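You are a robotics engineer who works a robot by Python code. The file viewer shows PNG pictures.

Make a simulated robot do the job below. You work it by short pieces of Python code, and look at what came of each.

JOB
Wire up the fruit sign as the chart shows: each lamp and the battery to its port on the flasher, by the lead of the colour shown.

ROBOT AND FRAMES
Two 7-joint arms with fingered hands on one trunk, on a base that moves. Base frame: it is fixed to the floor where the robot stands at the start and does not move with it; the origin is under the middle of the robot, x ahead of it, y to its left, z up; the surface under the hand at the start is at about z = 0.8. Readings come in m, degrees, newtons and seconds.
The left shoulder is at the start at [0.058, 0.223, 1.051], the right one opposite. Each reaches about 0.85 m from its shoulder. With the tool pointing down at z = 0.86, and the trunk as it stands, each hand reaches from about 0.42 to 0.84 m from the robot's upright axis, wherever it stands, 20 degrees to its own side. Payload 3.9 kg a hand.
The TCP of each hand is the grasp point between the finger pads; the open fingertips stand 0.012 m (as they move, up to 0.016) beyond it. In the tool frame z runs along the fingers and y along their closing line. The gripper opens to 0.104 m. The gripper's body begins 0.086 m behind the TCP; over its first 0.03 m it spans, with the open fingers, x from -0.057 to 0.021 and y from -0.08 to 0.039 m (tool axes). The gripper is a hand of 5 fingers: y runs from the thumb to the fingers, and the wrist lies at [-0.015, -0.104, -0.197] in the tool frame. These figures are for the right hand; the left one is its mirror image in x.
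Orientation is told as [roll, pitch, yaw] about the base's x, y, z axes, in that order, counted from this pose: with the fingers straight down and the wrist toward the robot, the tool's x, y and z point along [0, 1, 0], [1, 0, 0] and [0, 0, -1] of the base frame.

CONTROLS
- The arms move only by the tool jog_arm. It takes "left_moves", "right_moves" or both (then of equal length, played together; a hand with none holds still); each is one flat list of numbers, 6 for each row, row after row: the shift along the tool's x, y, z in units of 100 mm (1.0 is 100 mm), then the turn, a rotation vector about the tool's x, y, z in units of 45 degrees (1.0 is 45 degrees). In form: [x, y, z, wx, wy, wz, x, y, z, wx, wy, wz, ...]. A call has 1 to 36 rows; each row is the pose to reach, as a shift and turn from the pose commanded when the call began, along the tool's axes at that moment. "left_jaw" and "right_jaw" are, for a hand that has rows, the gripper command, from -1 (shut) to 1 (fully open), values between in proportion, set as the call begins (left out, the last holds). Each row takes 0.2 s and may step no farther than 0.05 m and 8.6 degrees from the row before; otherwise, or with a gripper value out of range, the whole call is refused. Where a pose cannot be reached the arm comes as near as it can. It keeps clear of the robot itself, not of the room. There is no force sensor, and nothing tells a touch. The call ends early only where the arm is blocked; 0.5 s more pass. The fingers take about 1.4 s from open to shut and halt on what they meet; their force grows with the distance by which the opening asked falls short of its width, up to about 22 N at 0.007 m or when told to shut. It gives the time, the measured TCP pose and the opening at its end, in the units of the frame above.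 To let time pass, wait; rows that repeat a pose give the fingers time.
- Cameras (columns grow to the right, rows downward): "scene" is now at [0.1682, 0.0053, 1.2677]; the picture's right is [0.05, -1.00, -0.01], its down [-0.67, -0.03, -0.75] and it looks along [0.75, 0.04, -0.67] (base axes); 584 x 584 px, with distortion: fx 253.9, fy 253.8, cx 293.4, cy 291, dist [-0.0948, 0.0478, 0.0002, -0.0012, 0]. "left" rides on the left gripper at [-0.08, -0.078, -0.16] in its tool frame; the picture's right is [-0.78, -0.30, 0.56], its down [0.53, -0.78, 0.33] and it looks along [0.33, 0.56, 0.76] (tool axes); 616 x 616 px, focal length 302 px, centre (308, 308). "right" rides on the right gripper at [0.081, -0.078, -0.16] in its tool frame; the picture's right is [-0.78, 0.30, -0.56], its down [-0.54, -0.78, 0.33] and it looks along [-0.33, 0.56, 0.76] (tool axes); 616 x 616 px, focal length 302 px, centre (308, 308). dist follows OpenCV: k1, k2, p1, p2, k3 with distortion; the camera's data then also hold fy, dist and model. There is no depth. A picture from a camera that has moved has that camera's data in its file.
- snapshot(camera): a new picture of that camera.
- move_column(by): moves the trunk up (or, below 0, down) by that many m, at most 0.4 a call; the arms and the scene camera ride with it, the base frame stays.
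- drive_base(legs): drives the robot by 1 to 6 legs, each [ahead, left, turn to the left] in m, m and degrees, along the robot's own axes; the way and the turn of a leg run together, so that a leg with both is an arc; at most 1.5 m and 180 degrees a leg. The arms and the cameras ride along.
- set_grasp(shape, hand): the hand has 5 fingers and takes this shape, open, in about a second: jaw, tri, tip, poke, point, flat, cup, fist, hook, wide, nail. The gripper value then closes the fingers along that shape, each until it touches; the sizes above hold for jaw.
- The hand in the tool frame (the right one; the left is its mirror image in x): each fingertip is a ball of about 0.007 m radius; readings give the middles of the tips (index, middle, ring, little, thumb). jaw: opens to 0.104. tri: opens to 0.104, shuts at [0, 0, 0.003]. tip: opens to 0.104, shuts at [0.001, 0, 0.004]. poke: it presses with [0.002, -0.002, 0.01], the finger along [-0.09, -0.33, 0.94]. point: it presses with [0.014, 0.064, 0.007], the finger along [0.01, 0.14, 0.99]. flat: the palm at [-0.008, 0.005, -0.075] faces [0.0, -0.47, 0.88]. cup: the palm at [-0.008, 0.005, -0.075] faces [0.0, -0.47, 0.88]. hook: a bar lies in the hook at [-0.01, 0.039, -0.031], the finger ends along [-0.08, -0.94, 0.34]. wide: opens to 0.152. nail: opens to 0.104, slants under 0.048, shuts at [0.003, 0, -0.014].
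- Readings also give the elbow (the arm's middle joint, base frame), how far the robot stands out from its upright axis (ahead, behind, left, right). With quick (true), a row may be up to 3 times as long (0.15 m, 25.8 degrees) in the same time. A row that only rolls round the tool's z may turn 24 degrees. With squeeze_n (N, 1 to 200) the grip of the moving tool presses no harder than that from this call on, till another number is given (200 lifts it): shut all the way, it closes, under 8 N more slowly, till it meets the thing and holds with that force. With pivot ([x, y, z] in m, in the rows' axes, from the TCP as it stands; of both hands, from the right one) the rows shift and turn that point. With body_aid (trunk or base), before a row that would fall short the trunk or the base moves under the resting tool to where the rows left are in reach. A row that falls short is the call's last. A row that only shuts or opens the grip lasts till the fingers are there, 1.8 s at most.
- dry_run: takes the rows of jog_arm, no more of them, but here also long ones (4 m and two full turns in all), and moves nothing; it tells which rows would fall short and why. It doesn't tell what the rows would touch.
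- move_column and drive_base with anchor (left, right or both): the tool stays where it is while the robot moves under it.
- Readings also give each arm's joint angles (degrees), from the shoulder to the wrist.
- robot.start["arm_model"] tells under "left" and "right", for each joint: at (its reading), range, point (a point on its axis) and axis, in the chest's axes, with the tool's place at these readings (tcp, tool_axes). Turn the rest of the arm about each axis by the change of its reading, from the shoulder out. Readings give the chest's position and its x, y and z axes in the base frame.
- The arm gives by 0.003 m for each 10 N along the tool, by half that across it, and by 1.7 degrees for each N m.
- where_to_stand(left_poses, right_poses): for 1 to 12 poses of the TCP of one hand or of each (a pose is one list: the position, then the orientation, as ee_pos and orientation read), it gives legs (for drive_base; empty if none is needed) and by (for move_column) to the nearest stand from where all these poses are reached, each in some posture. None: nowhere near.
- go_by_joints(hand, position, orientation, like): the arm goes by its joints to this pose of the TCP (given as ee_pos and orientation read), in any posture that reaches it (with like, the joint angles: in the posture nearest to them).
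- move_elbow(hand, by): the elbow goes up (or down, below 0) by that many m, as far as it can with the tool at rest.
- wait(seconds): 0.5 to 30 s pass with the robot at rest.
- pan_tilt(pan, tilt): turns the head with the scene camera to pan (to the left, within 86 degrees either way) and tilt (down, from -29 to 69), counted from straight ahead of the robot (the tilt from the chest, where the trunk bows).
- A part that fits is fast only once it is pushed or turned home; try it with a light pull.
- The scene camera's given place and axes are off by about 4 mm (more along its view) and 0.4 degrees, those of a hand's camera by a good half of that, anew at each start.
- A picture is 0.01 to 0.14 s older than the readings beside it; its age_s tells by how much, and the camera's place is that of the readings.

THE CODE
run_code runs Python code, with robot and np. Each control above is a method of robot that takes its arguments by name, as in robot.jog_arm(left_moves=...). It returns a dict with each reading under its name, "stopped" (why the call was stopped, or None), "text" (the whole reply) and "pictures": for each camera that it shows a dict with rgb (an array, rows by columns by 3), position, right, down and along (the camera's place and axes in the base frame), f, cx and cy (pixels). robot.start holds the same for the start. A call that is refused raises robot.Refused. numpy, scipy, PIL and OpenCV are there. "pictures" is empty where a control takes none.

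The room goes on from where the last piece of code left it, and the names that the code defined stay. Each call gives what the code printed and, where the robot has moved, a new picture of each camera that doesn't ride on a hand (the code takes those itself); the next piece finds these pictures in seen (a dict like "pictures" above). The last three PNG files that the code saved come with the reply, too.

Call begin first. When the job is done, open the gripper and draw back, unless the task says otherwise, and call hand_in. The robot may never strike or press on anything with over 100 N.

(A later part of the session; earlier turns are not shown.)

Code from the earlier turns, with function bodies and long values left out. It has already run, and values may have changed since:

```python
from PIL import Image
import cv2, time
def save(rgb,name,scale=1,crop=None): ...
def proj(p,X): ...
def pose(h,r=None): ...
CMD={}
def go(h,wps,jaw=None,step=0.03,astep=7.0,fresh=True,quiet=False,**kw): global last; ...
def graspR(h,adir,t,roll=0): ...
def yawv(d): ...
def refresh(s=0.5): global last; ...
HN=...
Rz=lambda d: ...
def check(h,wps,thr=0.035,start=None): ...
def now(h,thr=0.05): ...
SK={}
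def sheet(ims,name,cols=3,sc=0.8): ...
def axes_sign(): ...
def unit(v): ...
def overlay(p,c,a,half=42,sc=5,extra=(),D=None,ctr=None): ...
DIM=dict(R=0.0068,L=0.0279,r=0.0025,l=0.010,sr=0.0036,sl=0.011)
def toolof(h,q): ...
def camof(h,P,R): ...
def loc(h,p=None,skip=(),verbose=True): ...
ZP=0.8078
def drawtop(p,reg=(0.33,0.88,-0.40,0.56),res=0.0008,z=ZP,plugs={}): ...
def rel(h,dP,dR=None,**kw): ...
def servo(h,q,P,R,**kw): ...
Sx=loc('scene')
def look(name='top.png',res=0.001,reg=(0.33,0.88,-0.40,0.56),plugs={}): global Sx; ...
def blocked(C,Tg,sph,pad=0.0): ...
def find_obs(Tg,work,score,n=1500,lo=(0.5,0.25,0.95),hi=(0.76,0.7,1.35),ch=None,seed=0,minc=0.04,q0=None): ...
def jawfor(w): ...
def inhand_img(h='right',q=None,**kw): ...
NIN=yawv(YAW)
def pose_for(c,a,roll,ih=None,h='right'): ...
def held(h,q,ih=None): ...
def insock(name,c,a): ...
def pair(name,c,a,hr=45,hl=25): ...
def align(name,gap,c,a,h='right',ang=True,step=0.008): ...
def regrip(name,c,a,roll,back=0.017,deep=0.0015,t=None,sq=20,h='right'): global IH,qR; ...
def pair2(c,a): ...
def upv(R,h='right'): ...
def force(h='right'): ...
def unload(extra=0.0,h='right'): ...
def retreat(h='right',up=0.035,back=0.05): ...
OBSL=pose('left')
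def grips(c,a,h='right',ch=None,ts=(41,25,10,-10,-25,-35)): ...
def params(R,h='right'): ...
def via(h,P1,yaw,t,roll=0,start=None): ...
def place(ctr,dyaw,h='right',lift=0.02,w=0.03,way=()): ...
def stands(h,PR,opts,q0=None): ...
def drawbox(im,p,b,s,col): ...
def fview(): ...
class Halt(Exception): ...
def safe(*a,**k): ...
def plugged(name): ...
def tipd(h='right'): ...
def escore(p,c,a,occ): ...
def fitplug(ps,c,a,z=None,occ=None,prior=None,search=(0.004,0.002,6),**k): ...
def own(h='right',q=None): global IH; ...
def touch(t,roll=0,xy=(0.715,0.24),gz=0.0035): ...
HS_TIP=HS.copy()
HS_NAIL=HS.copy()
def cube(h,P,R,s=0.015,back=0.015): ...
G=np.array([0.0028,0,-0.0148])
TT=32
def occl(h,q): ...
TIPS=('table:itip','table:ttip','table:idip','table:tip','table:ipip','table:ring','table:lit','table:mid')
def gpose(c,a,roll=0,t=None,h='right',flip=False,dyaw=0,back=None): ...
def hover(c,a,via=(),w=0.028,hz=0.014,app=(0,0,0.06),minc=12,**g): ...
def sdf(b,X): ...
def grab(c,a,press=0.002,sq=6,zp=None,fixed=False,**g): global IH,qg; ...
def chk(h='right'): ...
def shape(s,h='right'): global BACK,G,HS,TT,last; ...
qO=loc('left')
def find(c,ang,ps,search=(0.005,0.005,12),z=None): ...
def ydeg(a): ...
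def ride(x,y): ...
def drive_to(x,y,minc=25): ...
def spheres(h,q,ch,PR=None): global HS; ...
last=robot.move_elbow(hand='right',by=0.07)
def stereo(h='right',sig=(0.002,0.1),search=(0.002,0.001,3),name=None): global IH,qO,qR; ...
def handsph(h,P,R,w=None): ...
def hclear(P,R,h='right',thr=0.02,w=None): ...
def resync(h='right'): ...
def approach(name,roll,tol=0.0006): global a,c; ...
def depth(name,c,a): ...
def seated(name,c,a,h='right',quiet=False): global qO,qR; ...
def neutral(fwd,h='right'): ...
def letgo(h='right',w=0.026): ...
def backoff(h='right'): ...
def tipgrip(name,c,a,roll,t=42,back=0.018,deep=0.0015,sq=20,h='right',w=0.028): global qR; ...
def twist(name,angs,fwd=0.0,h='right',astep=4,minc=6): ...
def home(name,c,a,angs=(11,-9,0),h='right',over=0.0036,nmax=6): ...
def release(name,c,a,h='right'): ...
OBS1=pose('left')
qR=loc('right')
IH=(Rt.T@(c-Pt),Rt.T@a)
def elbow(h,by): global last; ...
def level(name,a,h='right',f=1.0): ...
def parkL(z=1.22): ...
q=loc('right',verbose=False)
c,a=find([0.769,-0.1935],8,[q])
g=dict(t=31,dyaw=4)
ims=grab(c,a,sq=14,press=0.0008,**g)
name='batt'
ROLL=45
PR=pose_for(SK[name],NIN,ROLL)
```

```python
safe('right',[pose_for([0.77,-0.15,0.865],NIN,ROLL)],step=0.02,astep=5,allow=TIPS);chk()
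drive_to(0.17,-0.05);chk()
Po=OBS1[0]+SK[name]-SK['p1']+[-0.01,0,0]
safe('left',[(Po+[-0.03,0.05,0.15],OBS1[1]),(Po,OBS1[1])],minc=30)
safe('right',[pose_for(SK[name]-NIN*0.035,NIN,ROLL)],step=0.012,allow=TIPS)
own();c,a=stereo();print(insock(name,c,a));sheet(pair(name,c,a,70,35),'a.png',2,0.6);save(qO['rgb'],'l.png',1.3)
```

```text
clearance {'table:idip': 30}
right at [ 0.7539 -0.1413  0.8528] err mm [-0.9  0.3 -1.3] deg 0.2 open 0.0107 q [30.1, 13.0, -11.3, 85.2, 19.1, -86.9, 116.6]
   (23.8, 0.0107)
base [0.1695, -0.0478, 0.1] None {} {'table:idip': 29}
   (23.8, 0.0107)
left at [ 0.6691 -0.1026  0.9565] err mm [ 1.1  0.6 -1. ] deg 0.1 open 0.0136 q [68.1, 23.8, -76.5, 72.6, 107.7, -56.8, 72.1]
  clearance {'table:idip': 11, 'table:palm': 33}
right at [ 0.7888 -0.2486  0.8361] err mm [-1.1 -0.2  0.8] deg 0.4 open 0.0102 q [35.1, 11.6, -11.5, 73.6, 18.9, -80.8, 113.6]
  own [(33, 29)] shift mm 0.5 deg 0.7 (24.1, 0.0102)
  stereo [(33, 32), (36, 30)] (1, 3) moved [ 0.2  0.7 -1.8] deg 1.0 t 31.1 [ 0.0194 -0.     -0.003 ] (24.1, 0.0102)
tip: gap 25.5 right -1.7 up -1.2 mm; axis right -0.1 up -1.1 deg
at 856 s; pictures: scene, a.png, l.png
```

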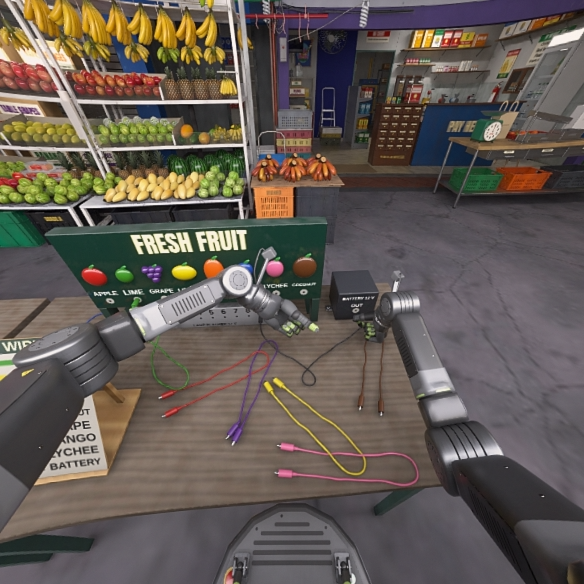

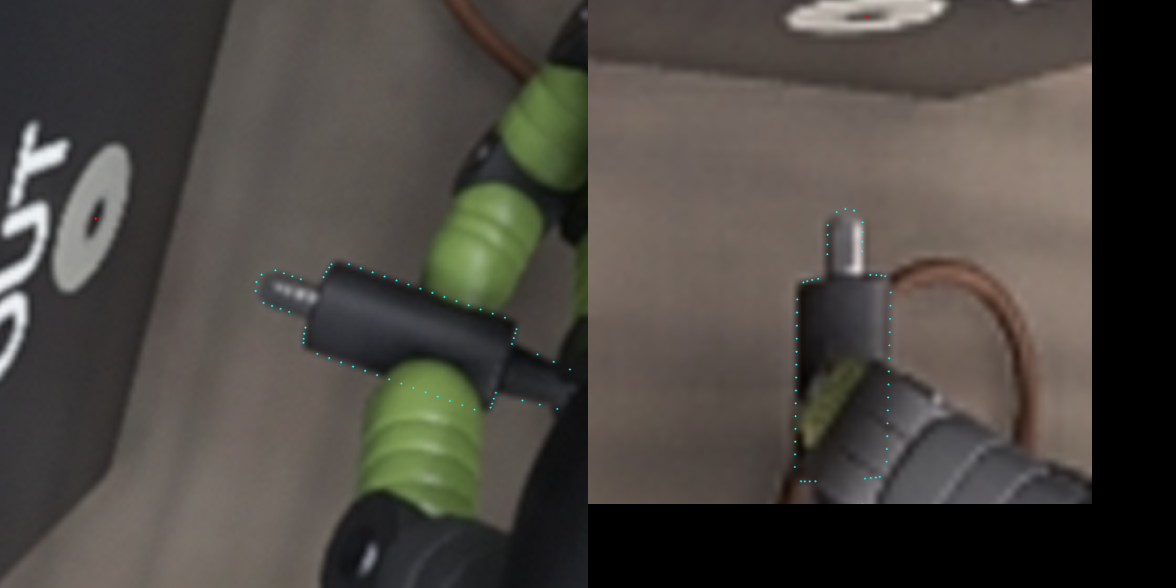

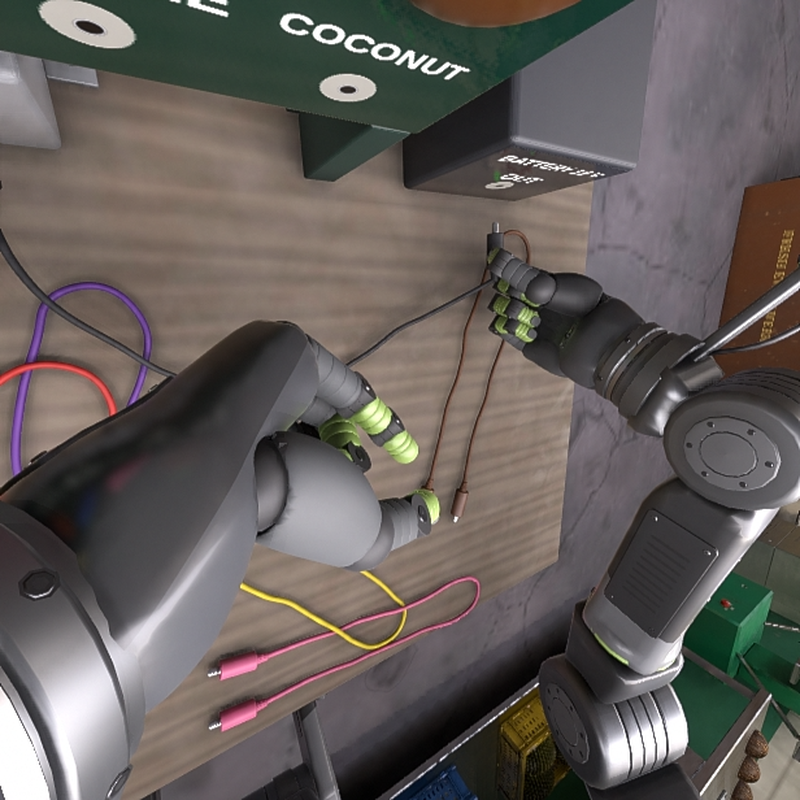

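```python
def approach(name,roll,tol=0.0006,use=False):
    global c,a
    resync()
    go('right',[pose_for(SK[name]-NIN*0.018,NIN,roll)],fresh=False,step=0.008,quiet=True);refresh(.5)
    n,r,u=axes_sign()
    for k in range(6):
        c,a=stereo(search=None,name=None if (use or k==0) else name);print('  ',insock(name,c,a));d=c+a*DIM['l']-SK[name]
        e=np.hypot(d@r,d@u);ang=np.degrees(np.arccos(min(1,a@NIN)))
        if k and e<tol*(1+.25*(k>2)+.3*(k>3)) and -d@n<0.005: return True
        align(name,0.004 if k==0 else 0.0035 if use else 0.0025,c,a,ang=ang>1.5);refresh(.5)
    return False
ok=approach(name,ROLL,use=True);print(ok,now('right'))
sheet(pair(name,c,a),'a.png',2,0.8)
```

```text
stereo [(33, 32), (34, 31)] (1, 3) moved [-0.  -0.   0.1] deg 0.7 t 31.7 [ 0.0195 -0.0001 -0.0031] (24.1, 0.0102)
   tip: gap 7.0 right 1.2 up -0.1 mm; axis right -0.0 up -0.7 deg
  stereo [(32, 32), (36, 27)] (1, 3) moved [ 0.1 -0.   0.2] deg 1.7 t 30.2 [ 0.0196 -0.0002 -0.0032] (24.1, 0.0102)
   tip: gap 3.9 right -0.5 up 0.1 mm; axis right 0.5 up 0.8 deg
True {'table:idip': 11, 'table:palm': 33, 'batt:itip': 24}
at 859 s; pictures: scene, a.png
```

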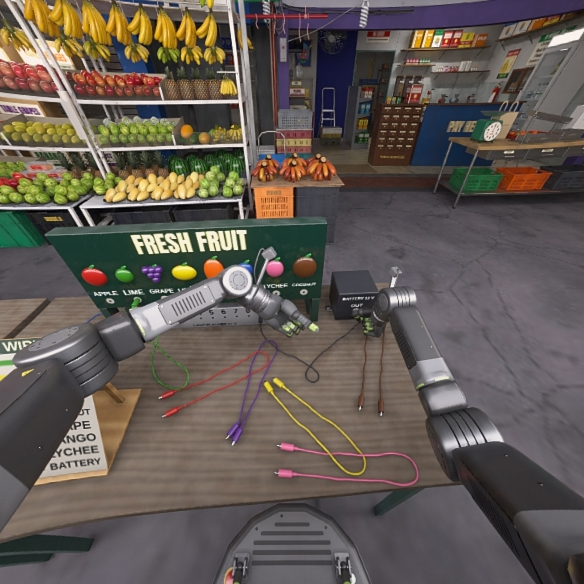

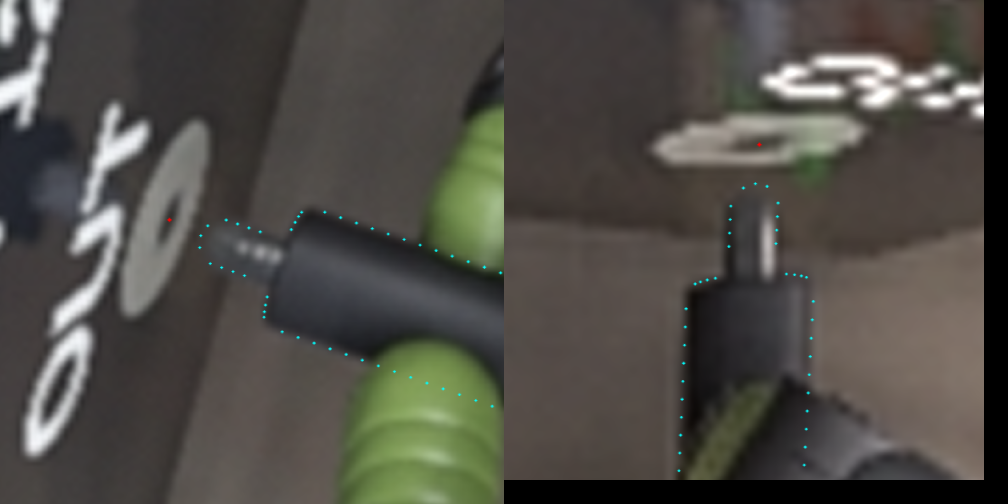

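```python
gap=-depth(name,c,a);n_,r_,u_=axes_sign()
bq0=qO
resync();rel('right',NIN*(gap+0.003)+r_*0.0003,step=0.002,quiet=True);refresh(.5)
c,a=stereo(search=None,name=name);print(insock(name,c,a),force())
ims=pair2(c,a)
twist(name,[7,-7,0],0.004);refresh(.5)
c,a=seated(name,c,a)
sheet(ims+pair(name,c,a,45,22),'a.png',2,0.8)
```

```text
stereo [(31, 31), (32, 23)] (0, 2) moved [-0.6  0.2 -0.7] deg 0.0 t 30.2 [ 0.0188  0.0002 -0.0029] (24.4, 0.0101)
tip: gap -3.1 right -0.3 up -0.4 mm; axis right 0.7 up 0.8 deg cmd-actual mm: fwd -0.7 up -0.2 side 0.1 | N fwd -4 up -2 side 1
   depth 4.8 axis r -0.2 u 2.8 [(33, 31), (33, 26)] grip back 19.1 above 2.5 (24.9, 0.0098) cmd-actual mm: fwd 0.9 up -0.1 side -2.2
at 864 s; pictures: scene, a.png
```

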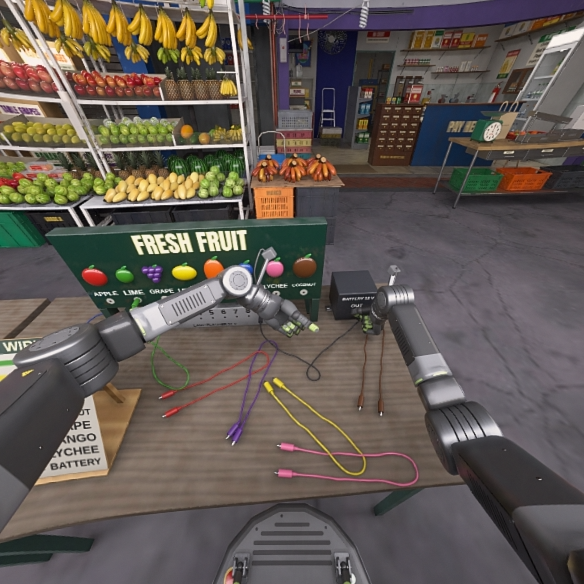

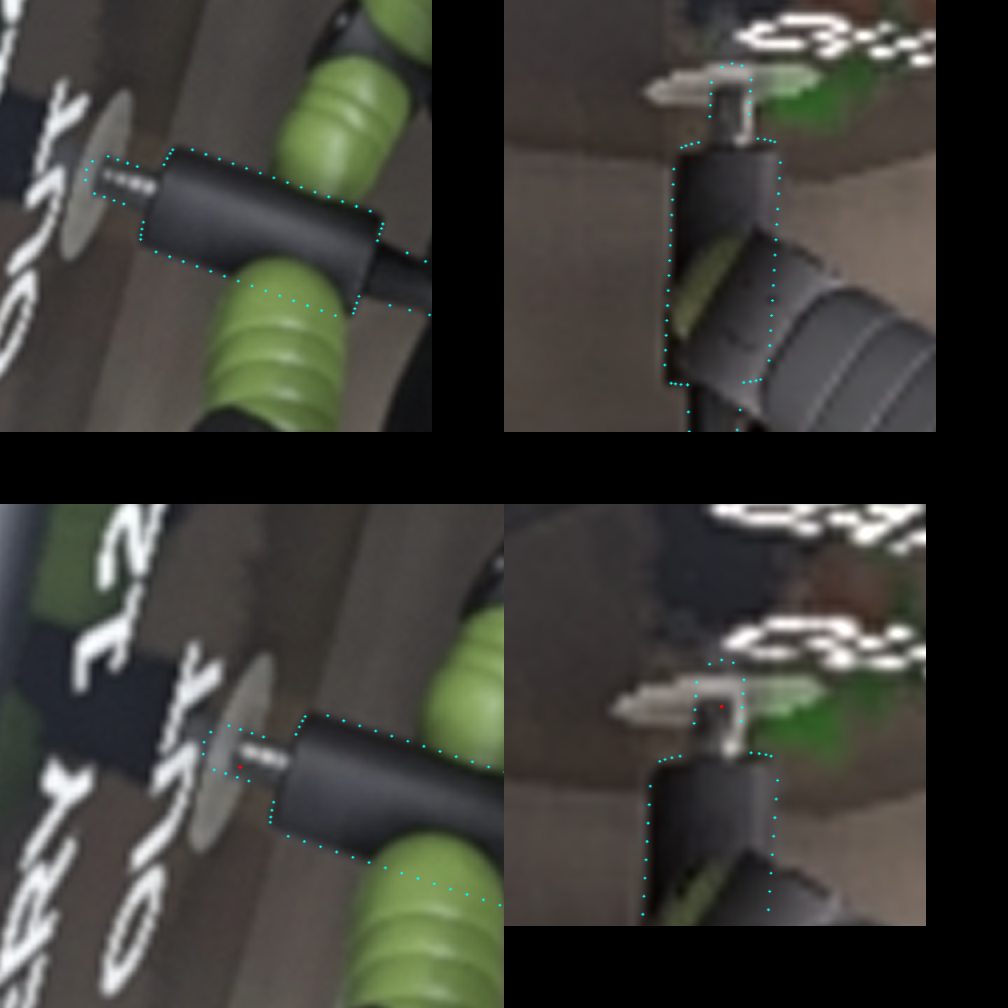

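```python
twist(name,[9,-7,0],0.002);refresh(.5)
c,a=seated(name,c,a)
letgo();backoff();c,a=seated(name,c,a)
shape('tip');rel('right',[0,0,0],jaw=jawfor(0.028),quiet=True)
c,a=tipgrip(name,c,a,ROLL);ims=pair2(c,a)
c,a=home(name,c,a,angs=(13,-4,0));ims+=pair2(c,a)
sheet(ims,'a.png',2,0.8);print(now('right'))
```

```text
depth 6.2 axis r 1.7 u 2.9 [(32, 32), (32, 24)] grip back 18.7 above 2.4 (23.8, 0.0097) cmd-actual mm: fwd 0.9 up 0.7 side 0.3 
   depth 5.8 axis r 3.0 u 4.0 [(41, 35), (49, 37)] grip back 54.8 above 64.1 (42.7, 0.0264) cmd-actual mm: fwd 1.5 up 1.3 side 0.1 
  at full depth {'batt:itip': 10, 'batt:ttip': 11} open {}
  clearance {'table:ipip': 30, 'batt:itip': 14}
   depth 6.0 axis r 3.0 u 4.5 [(27, 24), (41, 35)] grip back 16.3 above 13.8 (42.9, 0.0277) cmd-actual mm: fwd -0.9 up 0.5 side -0.3 
  regrip err [-2.2  2.3 -0.3] [ 1.2 -1.   1.4]
   depth 5.9 axis r 0.8 u 5.7 [(25, 22), (27, 21)] grip back 17.8 above 0.2 (22.8, 0.012) cmd-actual mm: fwd 0.1 up -0.1 side -0.2 
   depth 6.5 axis r -3.2 u 2.5 [(31, 28), (27, 21)] grip back 16.5 above 1.1 (23.3, 0.0116) cmd-actual mm: fwd 4.6 up -1.5 side -1.2 
   depth 10.1 axis r 2.3 u -1.3 [(28, 26), (29, 23)] grip back 15.0 above 0.1 (23.2, 0.0116) cmd-actual mm: fwd 2.4 up 0.7 side -0.1 
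   depth 10.2 axis r 0.4 u 0.3 [(27, 24), (31, 24)] grip back 14.4 above 1.1 (23.4, 0.0116) cmd-actual mm: fwd 3.0 up -0.5 side -0.4 
{'table:itip': 22, 'table:palm': 44, 'batt:ttip': 3, 'batt:palm': 47}
at 894 s; pictures: scene, a.png
```

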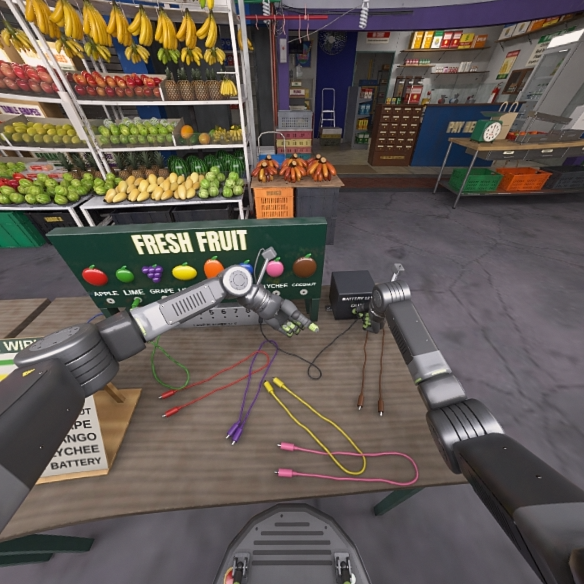

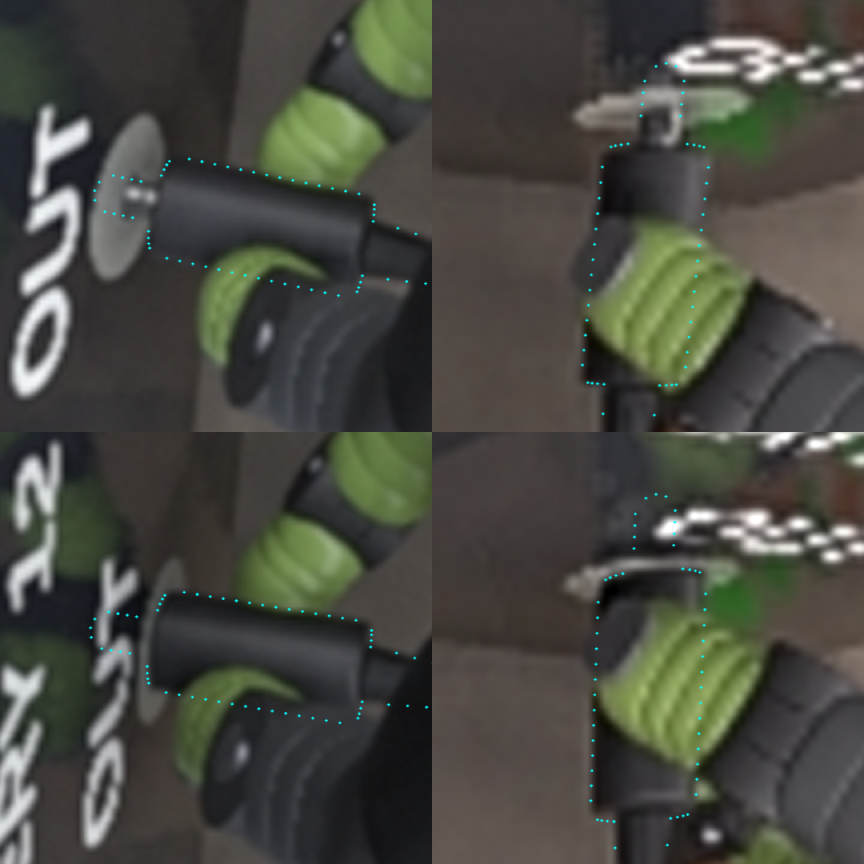

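```python
c,a=release(name,c,a);ims=pair2(c,a)
U=upv(CMD['right'][1]);P,R=CMD['right']
safe('right',[(P+U*0.015-NIN*0.003,R)],fresh=False,step=0.012,minc=3);refresh(.5)
c,a=seated(name,c,a);plugged(name)
def raw(p,X,half=24,sc=11):
    u0=np.round(proj(p,X)).astype(int)-half
    M=np.array([[sc,0,(.5-u0[0])*sc-.5],[0,sc,(.5-u0[1])*sc-.5]],float)
    im=cv2.warpAffine(p['rgb'],M,(2*half*sc,2*half*sc),flags=cv2.INTER_CUBIC)
    return (255*(im/255.)**0.7).astype(np.uint8)
ims+=[raw(qR,c-a*.008,30,9),raw(qO,c-a*.008,22,12)];sheet(ims,'a.png',2,0.8)
```

```text
depth 10.5 axis r 0.7 u 0.6 [(30, 25), (41, 38)] grip back 14.7 above 14.1 (43.0, 0.0296) cmd-actual mm: fwd -1.5 up 1.8 side -0.9 
  clearance {'batt:ttip': 9}
right at [ 0.8213 -0.2769  0.8711] err mm [ 0.5 -0.5 -0.9] deg 0.3 open 0.0296 q [41.2, 15.2, -17.1, 70.7, 19.2, -80.8, 126.9]
   depth 11.3 axis r 0.2 u 0.5 [(27, 22), (49, 37)] grip back 18.8 above 30.9 (43.0, 0.0296) cmd-actual mm: fwd -1.2 up 0.1 side -1.1
at 899 s; pictures: scene, a.png
```

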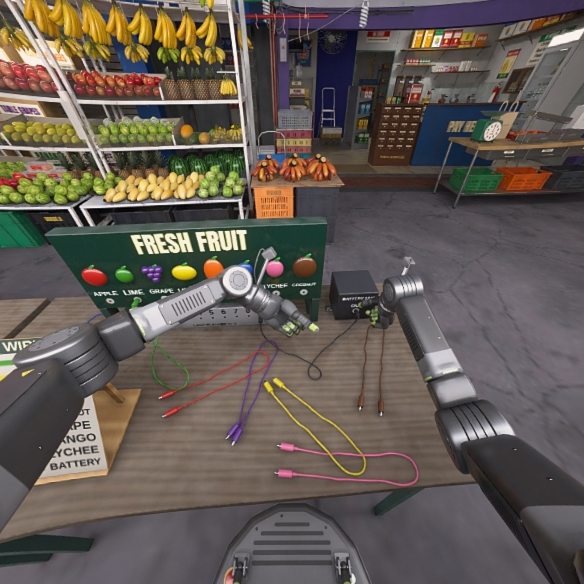

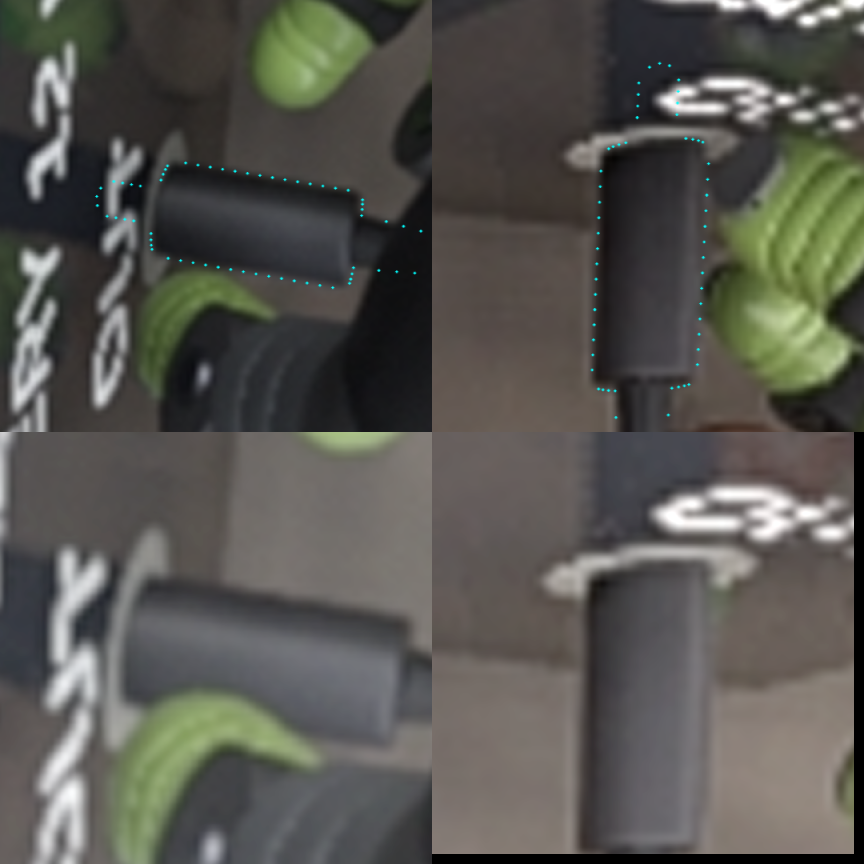

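```python
P,R=CMD['right']
safe('right',[(P-NIN*0.05+[0,0,0.05],R)]+via('right',[0.68,-0.28,1.0],20,31,0,start=(P-NIN*0.05+[0,0,0.05],R)),step=0.025,minc=5)
shape('nail');BACK=0.0195;rel('right',[0,0,0],jaw=jawfor(0.028),quiet=True)
ql=loc('left',verbose=False)
parkL()
look(res=0.0006,reg=(0.34,0.80,-0.34,0.34))
Image.fromarray(drawtop(ql,(0.34,0.56,-0.34,0.02),res=0.0004,z=0.803)).save('t.png')
```

```text
clearance {'batt:ttip': 21, 'in_batt:itip': 23}
right at [ 0.68   -0.2806  1.0011] err mm [ 0.  -0.6  1.1] deg 0.2 open 0.0297 q [41.7, 32.2, -39.0, 118.1, 5.9, -113.6, 113.0]
left at [ 0.6077 -0.0713  1.2221] err mm [-2.3  1.1  2.1] deg 0.0 open 0.0136 q [92.2, 33.7, -68.8, 91.7, 117.1, -71.5, 97.5]
at 908 s; pictures: scene, top.png, t.png
```

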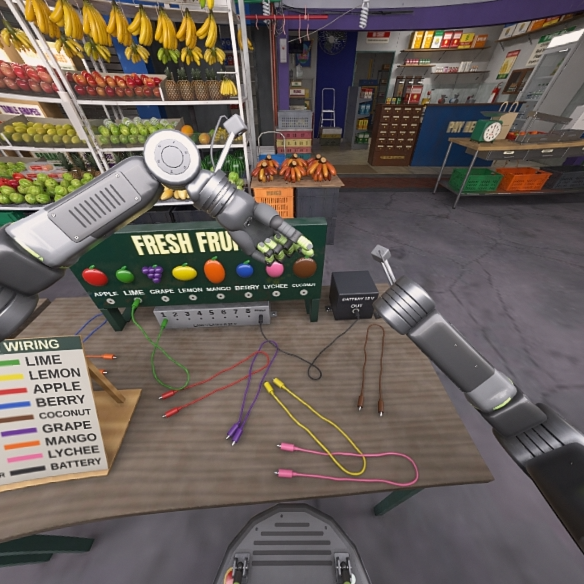

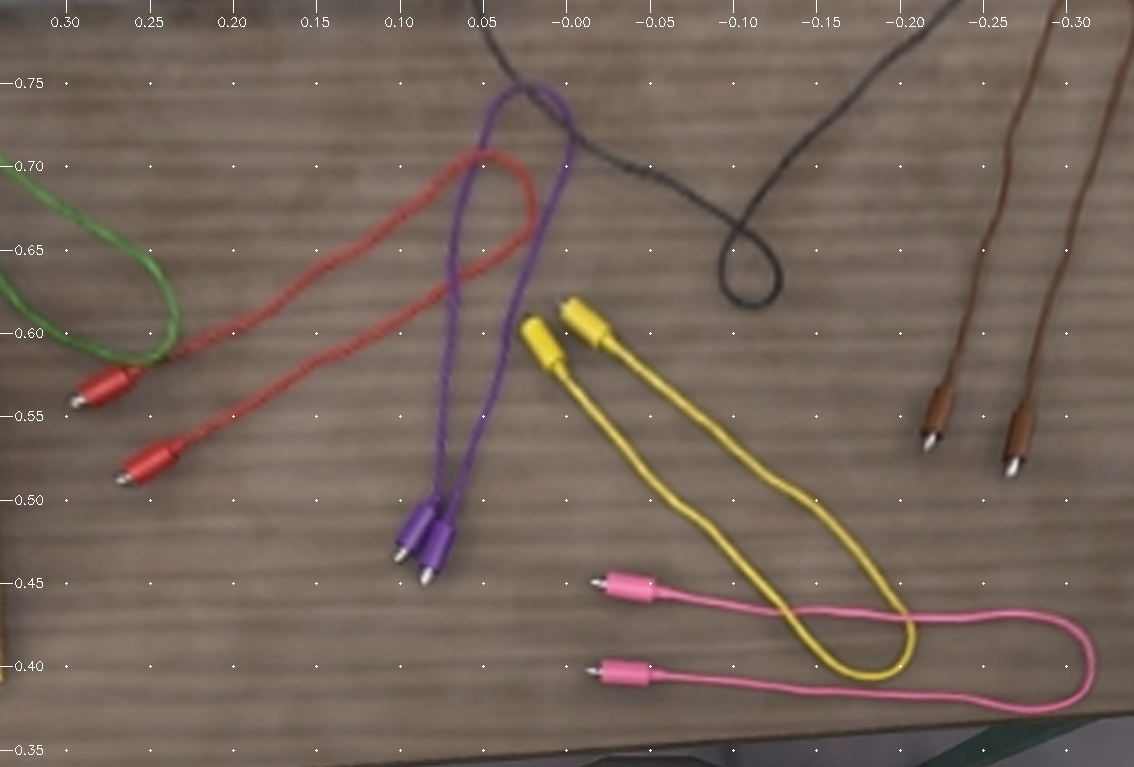

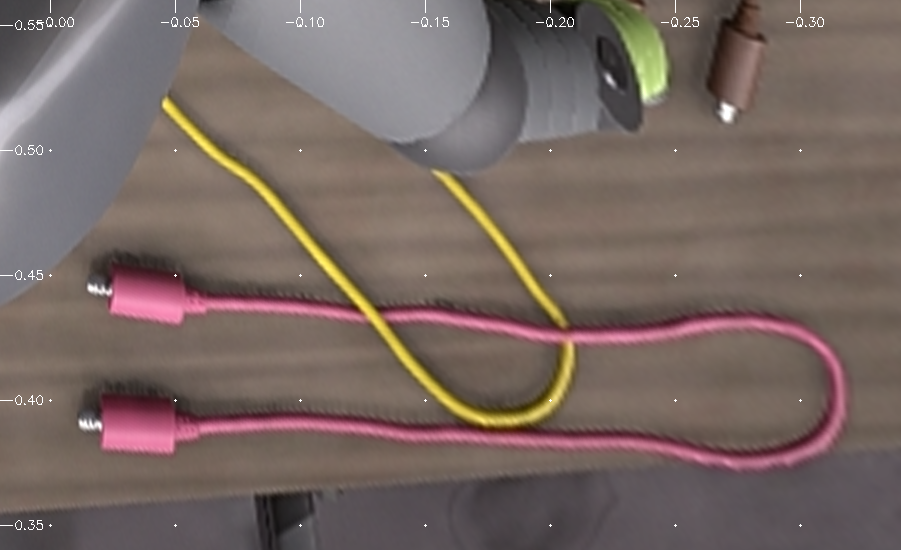

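```python
for w_ in (0.05,0.04,0.03,0.022,0.017,0.012):
    rel('right',[0,0,0],jaw=jawfor(w_),quiet=True);f=np.array(last['right_fingertips']);print(w_,last['right_opening'],f[0],f[4],f[1])
rel('right',[0,0,0],jaw=jawfor(0.028),quiet=True)
print(HS_NAIL[:12],HN)
cA,aA=find([0.617,0.0],50,[Sx]);cB,aB=find([0.607,0.022],32,[Sx])
d=cB-cA;print(d@aA,d@np.cross([0,0,1],aA))
sheet([overlay(Sx,cA,aA,30,8),overlay(Sx,cB,aB,30,8)],'a.png',2,1)
```

```text
0.05 0.0523 [ 0.0003  0.033  -0.012 ] [-0.0001 -0.0341 -0.0127] [-0.0083 -0.0043 -0.0475]
0.04 0.0407 [ 0.0015  0.0265 -0.0139] [ 0.001  -0.0284 -0.0149] [-0.0083 -0.0043 -0.0475]
0.03 0.0302 [ 0.0017  0.0223 -0.0137] [ 0.0025 -0.0233 -0.0158] [-0.0089 -0.0041 -0.048 ]
0.022 0.0226 [ 0.0019  0.0189 -0.0136] [ 0.0023 -0.0184 -0.0148] [-0.009  -0.0043 -0.0474]
0.017 0.0185 [ 0.0026  0.0151 -0.014 ] [ 0.0032 -0.0165 -0.0169] [-0.0096 -0.0042 -0.0477]
0.012 0.0138 [ 0.0031  0.0127 -0.0135] [ 0.0014 -0.014  -0.0166] [-0.0083 -0.0036 -0.047 ]
[[ 0.003  0.02  -0.014  0.008]
 [ 0.003  0.04  -0.021  0.009]
 [ 0.005  0.052 -0.04   0.011]
 [ 0.008  0.03  -0.075  0.017]
 [ 0.006  0.038 -0.052  0.013]
 [ 0.002 -0.02  -0.015  0.008]
 [ 0.002 -0.046 -0.022  0.011]
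 [ 0.003 -0.05  -0.058  0.016]
 [ 0.    -0.035 -0.09   0.024]
 [-0.012  0.02  -0.028  0.01 ]
 [-0.028  0.015 -0.035  0.01 ]
 [-0.043  0.01  -0.045  0.01 ]] ['itip', 'idip', 'ipip', 'imcp', 'iprox', 'ttip', 'tip', 'tmcp', 'tbase', 'mid', 'ring', 'lit', 'palm', 'palm2', 'cuff', 'wrist', 'cam', 'camarm', 'camwire']
found [ 0.6153 -0.001   0.8078] yaw 49.9 [(48, 46)]
found [0.6047 0.0217 0.8078] yaw 33.9 [(50, 48)]
0.010534347039512065 0.022748114847344448
at 914 s; pictures: scene, a.png
```

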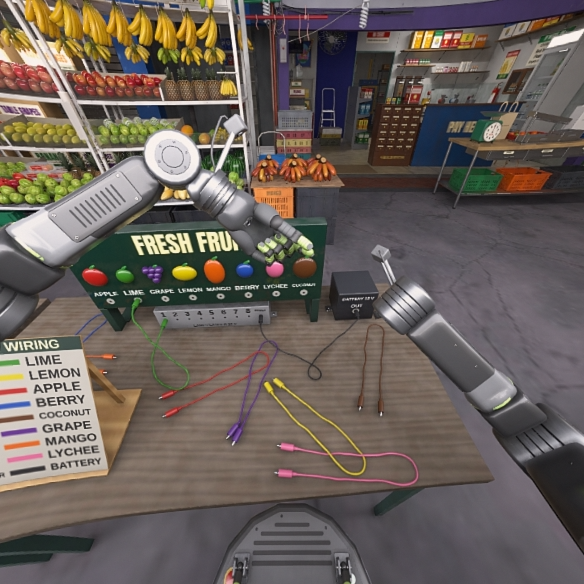

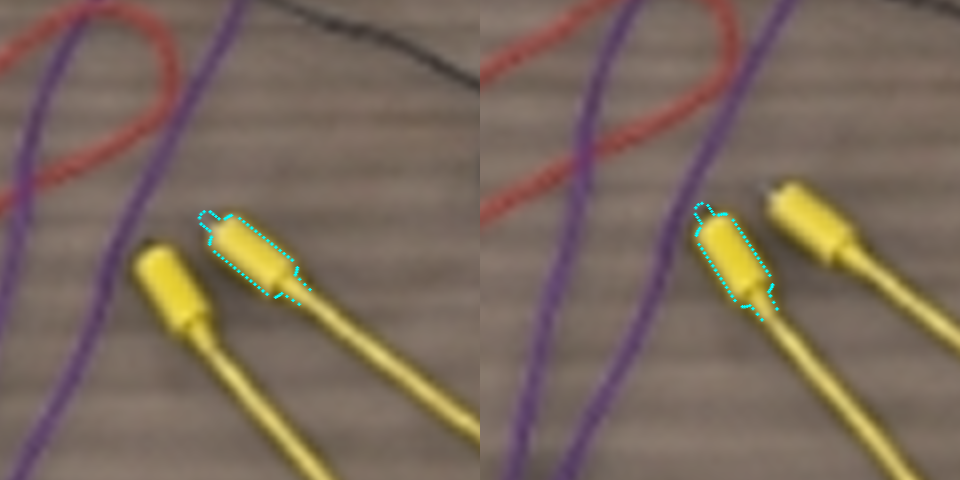

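```python
print(HS_TIP[:12])
def plugclear(P,R,cs,h='right',S=None,w=0.018):
    keep=last[h+'_shape']
    if S: last[h+'_shape']=S
    X,r,n=handsph(h,P,R,w);last[h+'_shape']=keep
    # add in-between spheres on the distal links
    ex=[(X[i]*(1-f)+X[j]*f,r[i]*(1-f)+r[j]*f,n[i]+'+') for i,j in((0,1),(5,6)) for f in(.25,.5,.75)]
    X=np.vstack([X[:12]]+[e[0] for e in ex]);r=np.r_[r[:12],[e[1] for e in ex]];n=n[:12]+[e[2] for e in ex]
    out=[]
    for c_,a_ in cs:
        s=np.clip((X-c_)@a_,-0.028,0);d=np.linalg.norm(X-(c_+s[:,None]*a_),axis=1)-r-0.0068;i=d.argmin();out.append((n[i],round(d[i]*1e3,1)))
    return out
for dy in (0,15,30):
    R=graspR('right',Rz(dy)@aA,38,0);P=cA-aA*0.018-R@np.array([0.0005,0,0.0035])
    print('tip',dy,plugclear(P,R,[(cB,aB)],S='tip'),'nail',plugclear(*gpose(cA,aA,t=31,dyaw=dy),[(cB,aB)]))
drive_to(0.16,0.12)
```

```text
[[ 0.     0.02   0.004  0.008]
 [ 0.002  0.031 -0.012  0.009]
 [ 0.004  0.044 -0.03   0.011]
 [ 0.008  0.03  -0.075  0.017]
 [ 0.006  0.038 -0.052  0.013]
 [ 0.    -0.02   0.003  0.008]
 [ 0.    -0.034 -0.017  0.011]
 [ 0.003 -0.042 -0.055  0.016]
 [ 0.    -0.035 -0.09   0.024]
 [-0.012  0.02  -0.028  0.01 ]
 [-0.028  0.015 -0.035  0.01 ]
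 [-0.043  0.01  -0.045  0.01 ]]
tip 0 [('ttip+', np.float64(-4.4))] nail [('ttip+', np.float64(-9.9))]
tip 15 [('ttip+', np.float64(0.1))] nail [('ttip+', np.float64(-2.3))]
tip 30 [('ttip', np.float64(4.1))] nail [('ttip+', np.float64(4.1))]
base [0.1629, 0.1188, 0.2] None {} {}
at 916 s; pictures: scene
```

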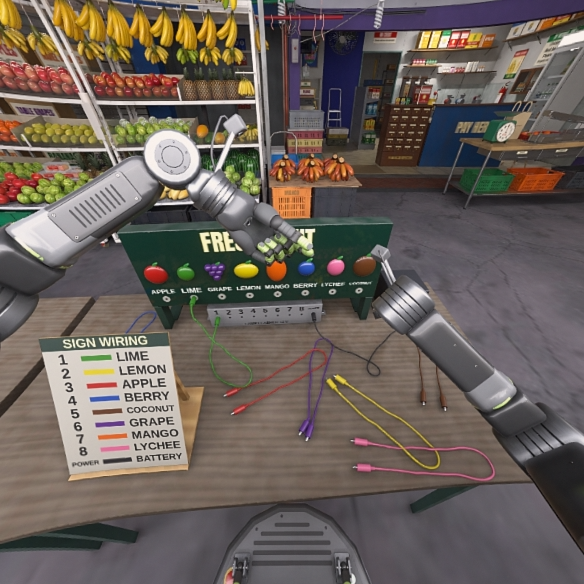

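```python
P,R=pose('left');safe('left',[(np.array([0.58,0.33,1.25]),R)],minc=30)
def lightgrab(c,a,up=0.004,sq=4,w=0.024,**g):
    global IH,q
    h=g.get('h','right')
    q=loc(h,verbose=False);c,a,D,info=fitplug([q],c,a,z=ZP,occ=occl(h,q),search=(0.004,0.003,9));print(c,ydeg(a),info)
    ims=[overlay(q,c,a,55,4)];P,R=gpose(c,a,**g)
    servo(h,q,P+[0,0,up+0.006],R,step=0.005,quiet=True,jaw=jawfor(w));q=loc(h,verbose=False)
    servo(h,q,P+[0,0,up],R,step=0.003,quiet=True)
    q=loc(h,verbose=False);ims.append(overlay(q,c,a,55,4));print(np.round((toolof(h,q)[0]-P)*1000,1),tipd(h))
    rel(h,[0,0,0],jaw=-1,squeeze_n=sq,quiet=True);refresh(1.0)
    q=loc(h,verbose=False);Pt,Rt=toolof(h,q);a=unit(Rz(g.get('dyaw',0)*0.7)@a)
    c,a,D,info=fitplug([q],c,a,z=ZP,occ=occl(h,q),search=(0.004,0.004,15));IH=(Rt.T@(c-Pt),Rt.T@a)
    ims.append(overlay(q,c,a,55,4));print(IH,info,tipd(h))
    return ims
g=dict(t=31,dyaw=24,back=0.017)
P,R=gpose(cA,aA,**g)
hover(cA,aA,via=via('right',P+[0,0,0.09],74,31,0),hz=0.02,**g)
ims=lightgrab(cA,aA,**g);sheet(ims,'a.png',3,0.8)
```

```text
left at [0.5801 0.3297 1.251 ] err mm [ 0.1 -0.3  1. ] deg 0.1 open 0.0136 q [89.8, 58.9, -59.2, 86.3, 129.3, -94.1, 77.7]
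  clearance {'table:itip': 18}
right at [ 0.6053 -0.0093  0.816 ] err mm [-0.5 -0.3  2.3] deg 0.3 open 0.0295 q [20.6, 43.2, -50.0, 112.5, 12.2, -52.5, 88.4]
[ 0.6152 -0.0007  0.8078] 50.22802062957848 [(28, 27)]
[-0.   0.5  2.9] (40.8, 0.0254)
(array([ 0.0144,  0.0051, -0.0032]), array([0.8157, 0.3099, 0.4885])) [(12, 9)] (23.7, 0.0078)
at 926 s; pictures: scene, a.png
```

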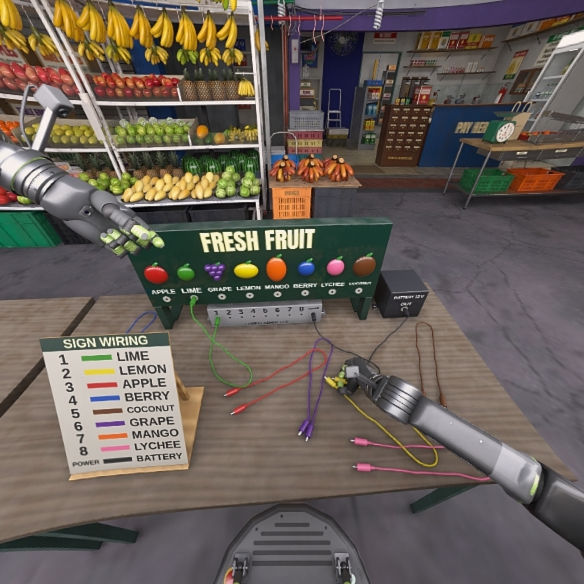

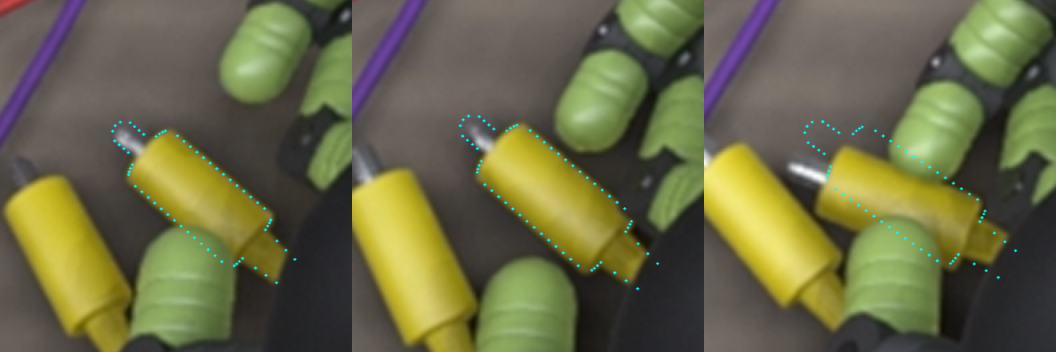

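```python
def along(h='right'):
    R=pose(h)[1];x=R[:,0]*(1 if h=='right' else -1)*np.cos(np.radians(TT))+R[:,2]*np.sin(np.radians(TT));return unit(x*[1,1,0])
def refit(h='right',back=0.016,search=(0.005,0.002,9),z=ZP):
    """fit the pinched plug, starting from the hand's own axis"""
    global IH,q
    q=loc(h,verbose=False);Pt,Rt=toolof(h,q);a=along(h);gg=G*([-1,1,1] if h=='left' else 1);c=Pt+Rt@gg+a*back;c[2]=z
    c,a,D,info=fitplug([q],c,a,z=z,occ=occl(h,q),search=search);IH=(Rt.T@(c-Pt),Rt.T@a);print('  refit',c,round(ydeg(a),1),info,IH);return c,a
c,a=refit()
rel('right',[0,0,0.002],jaw=-1,squeeze_n=6,quiet=True)
rel('right',[0.027,-0.018,0],Rz(-14),step=0.007,quiet=True)
rel('right',[0,0,-0.002],quiet=True);chk()
c,a=refit()
rel('right',[0,0,0],jaw=jawfor(0.024),squeeze_n=14,quiet=True);refresh(0.5)
q=loc('right',verbose=False);c,a,D,info=fitplug([q],c,a,z=ZP,occ=occl('right',q),search=(0.004,0.004,18));print(c,ydeg(a),info)
Image.fromarray(overlay(q,c,a,110,4)).save('a.png')
```

```text
refit [0.6076 0.0035 0.8078] 70.1 [(30, 21)] (array([ 0.0155, -0.0013, -0.0026]), array([0.8549, 0.0749, 0.5134]))
   (23.9, 0.0073)
  refit [ 0.6356 -0.0152  0.8078] 56.6 [(30, 26)] (array([ 0.0152, -0.0016, -0.0025]), array([0.8549, 0.062 , 0.515 ]))
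[ 0.639  -0.0156  0.8078] 48.78162080605932 [(38, 32)]
at 931 s; pictures: scene, a.png
```

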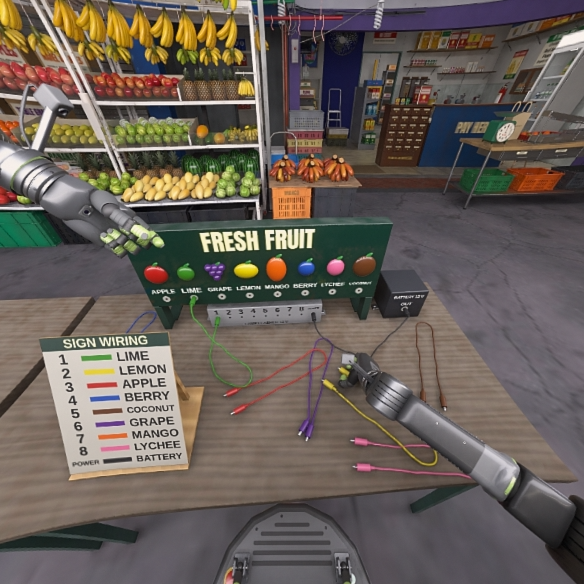

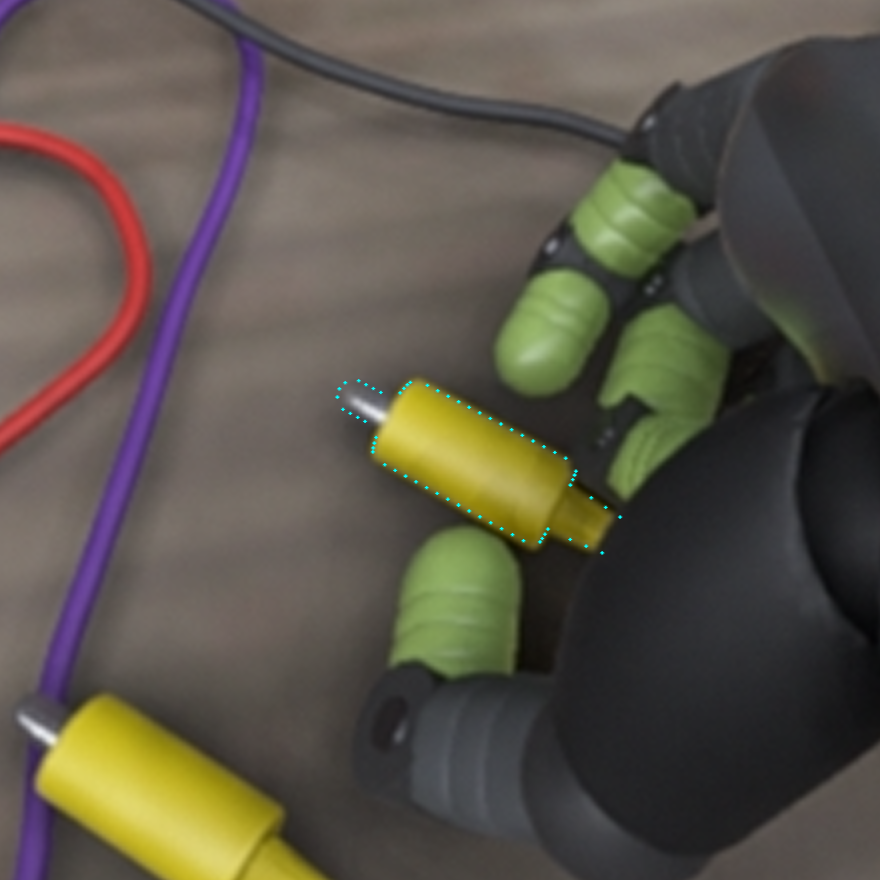

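```python
g=dict(t=31,dyaw=6)
ims=grab(c,a,sq=14,press=0.0008,**g)
for i in range(2): rel('right',[0,0,0.008],step=0.008,quiet=True)
chk();ims.append(own())
safe('right',[pose_for([0.65,0.02,0.865],yawv(50),10),pose_for([0.69,0.14,0.875],yawv(35),35)],step=0.015,astep=5,fresh=False,allow=TIPS)
ims.append(own())
sheet(ims,'a.png',5,0.5);look()
```

```text
plug [ 0.639  -0.0156  0.8078] [0.6633 0.7484 0.    ] [(38, 34)] n 2
  plug [ 0.6394 -0.0153  0.8078] [ 0.6646  0.7472 -0.0001] [(43, 37)] n 2
  tool err before closing [ 0.5 -0.5  0.9]
  tool err closed [-0.1 -0.5  0.5] (23.8, 0.0081)
  plug [ 0.6365 -0.0146  0.8078] [ 0.6161  0.7876 -0.0003] [(34, 29)] n 2
  in hand (array([ 0.0186, -0.0009, -0.0048]), array([0.8575, 0.043 , 0.5127]))
   (25.0, 0.0072)
  own [(35, 34)] shift mm 0.6 deg 0.5 (25.0, 0.0072)
  clearance {'table:itip': 26}
right at [0.6749 0.136  0.864 ] err mm [-0.5 -1.1  1.3] deg 0.3 open 0.0072 q [35.2, 8.4, -41.0, 91.4, 20.8, -86.3, 114.2]
  own [(35, 35)] shift mm 1.5 deg 1.1 (25.0, 0.0072)
at 940 s; pictures: scene, a.png, top.png
```

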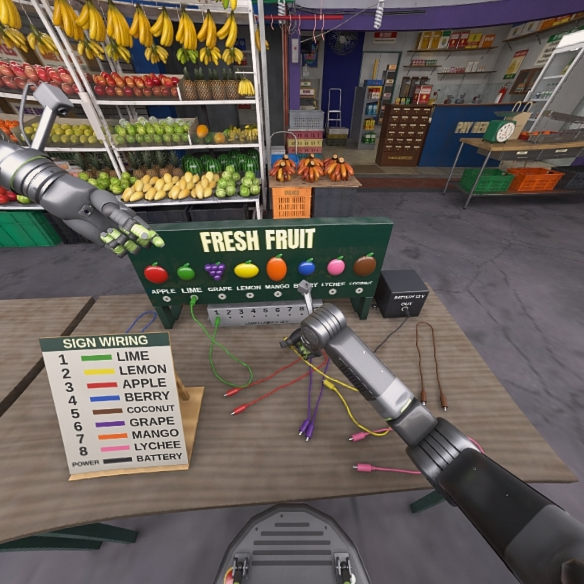

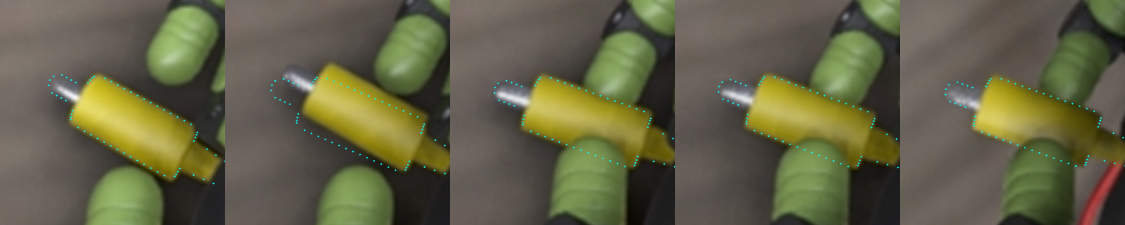

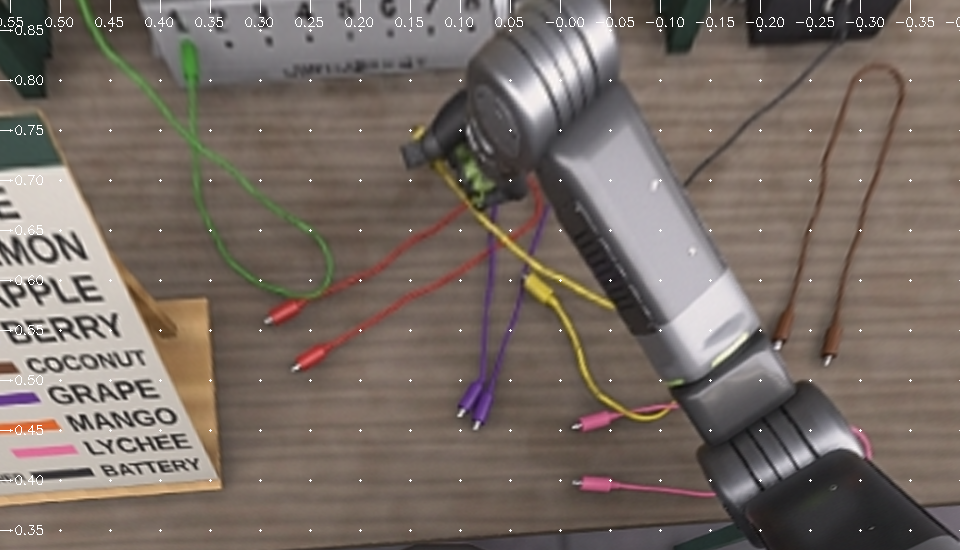

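```python
safe('right',[pose_for([0.735,0.12,0.875],NIN,45)],step=0.015,astep=5,fresh=False,allow=TIPS);chk()
drive_to(0.16,0.22);own();look('t.png')
drive_to(0.16,0.30);im=own();look()
```

```text
right at [0.72   0.1242 0.8659] err mm [-0.8 -2.2  0.6] deg 0.4 open 0.0071 q [36.0, 2.5, -37.2, 84.6, 12.2, -87.4, 143.7]
   (25.0, 0.0071)
base [0.1561, 0.2162, 0.0] None {} {'table:idip': 41}
  own [(35, 35)] shift mm 0.1 deg 0.8 (25.0, 0.0071)
base [0.1632, 0.302, 0.1] None {} {'table:idip': 42, 'chart:wrist': 42}
  own [(35, 32)] shift mm 0.1 deg 0.0 (25.0, 0.0071)
at 946 s; pictures: scene, t.png, top.png
```

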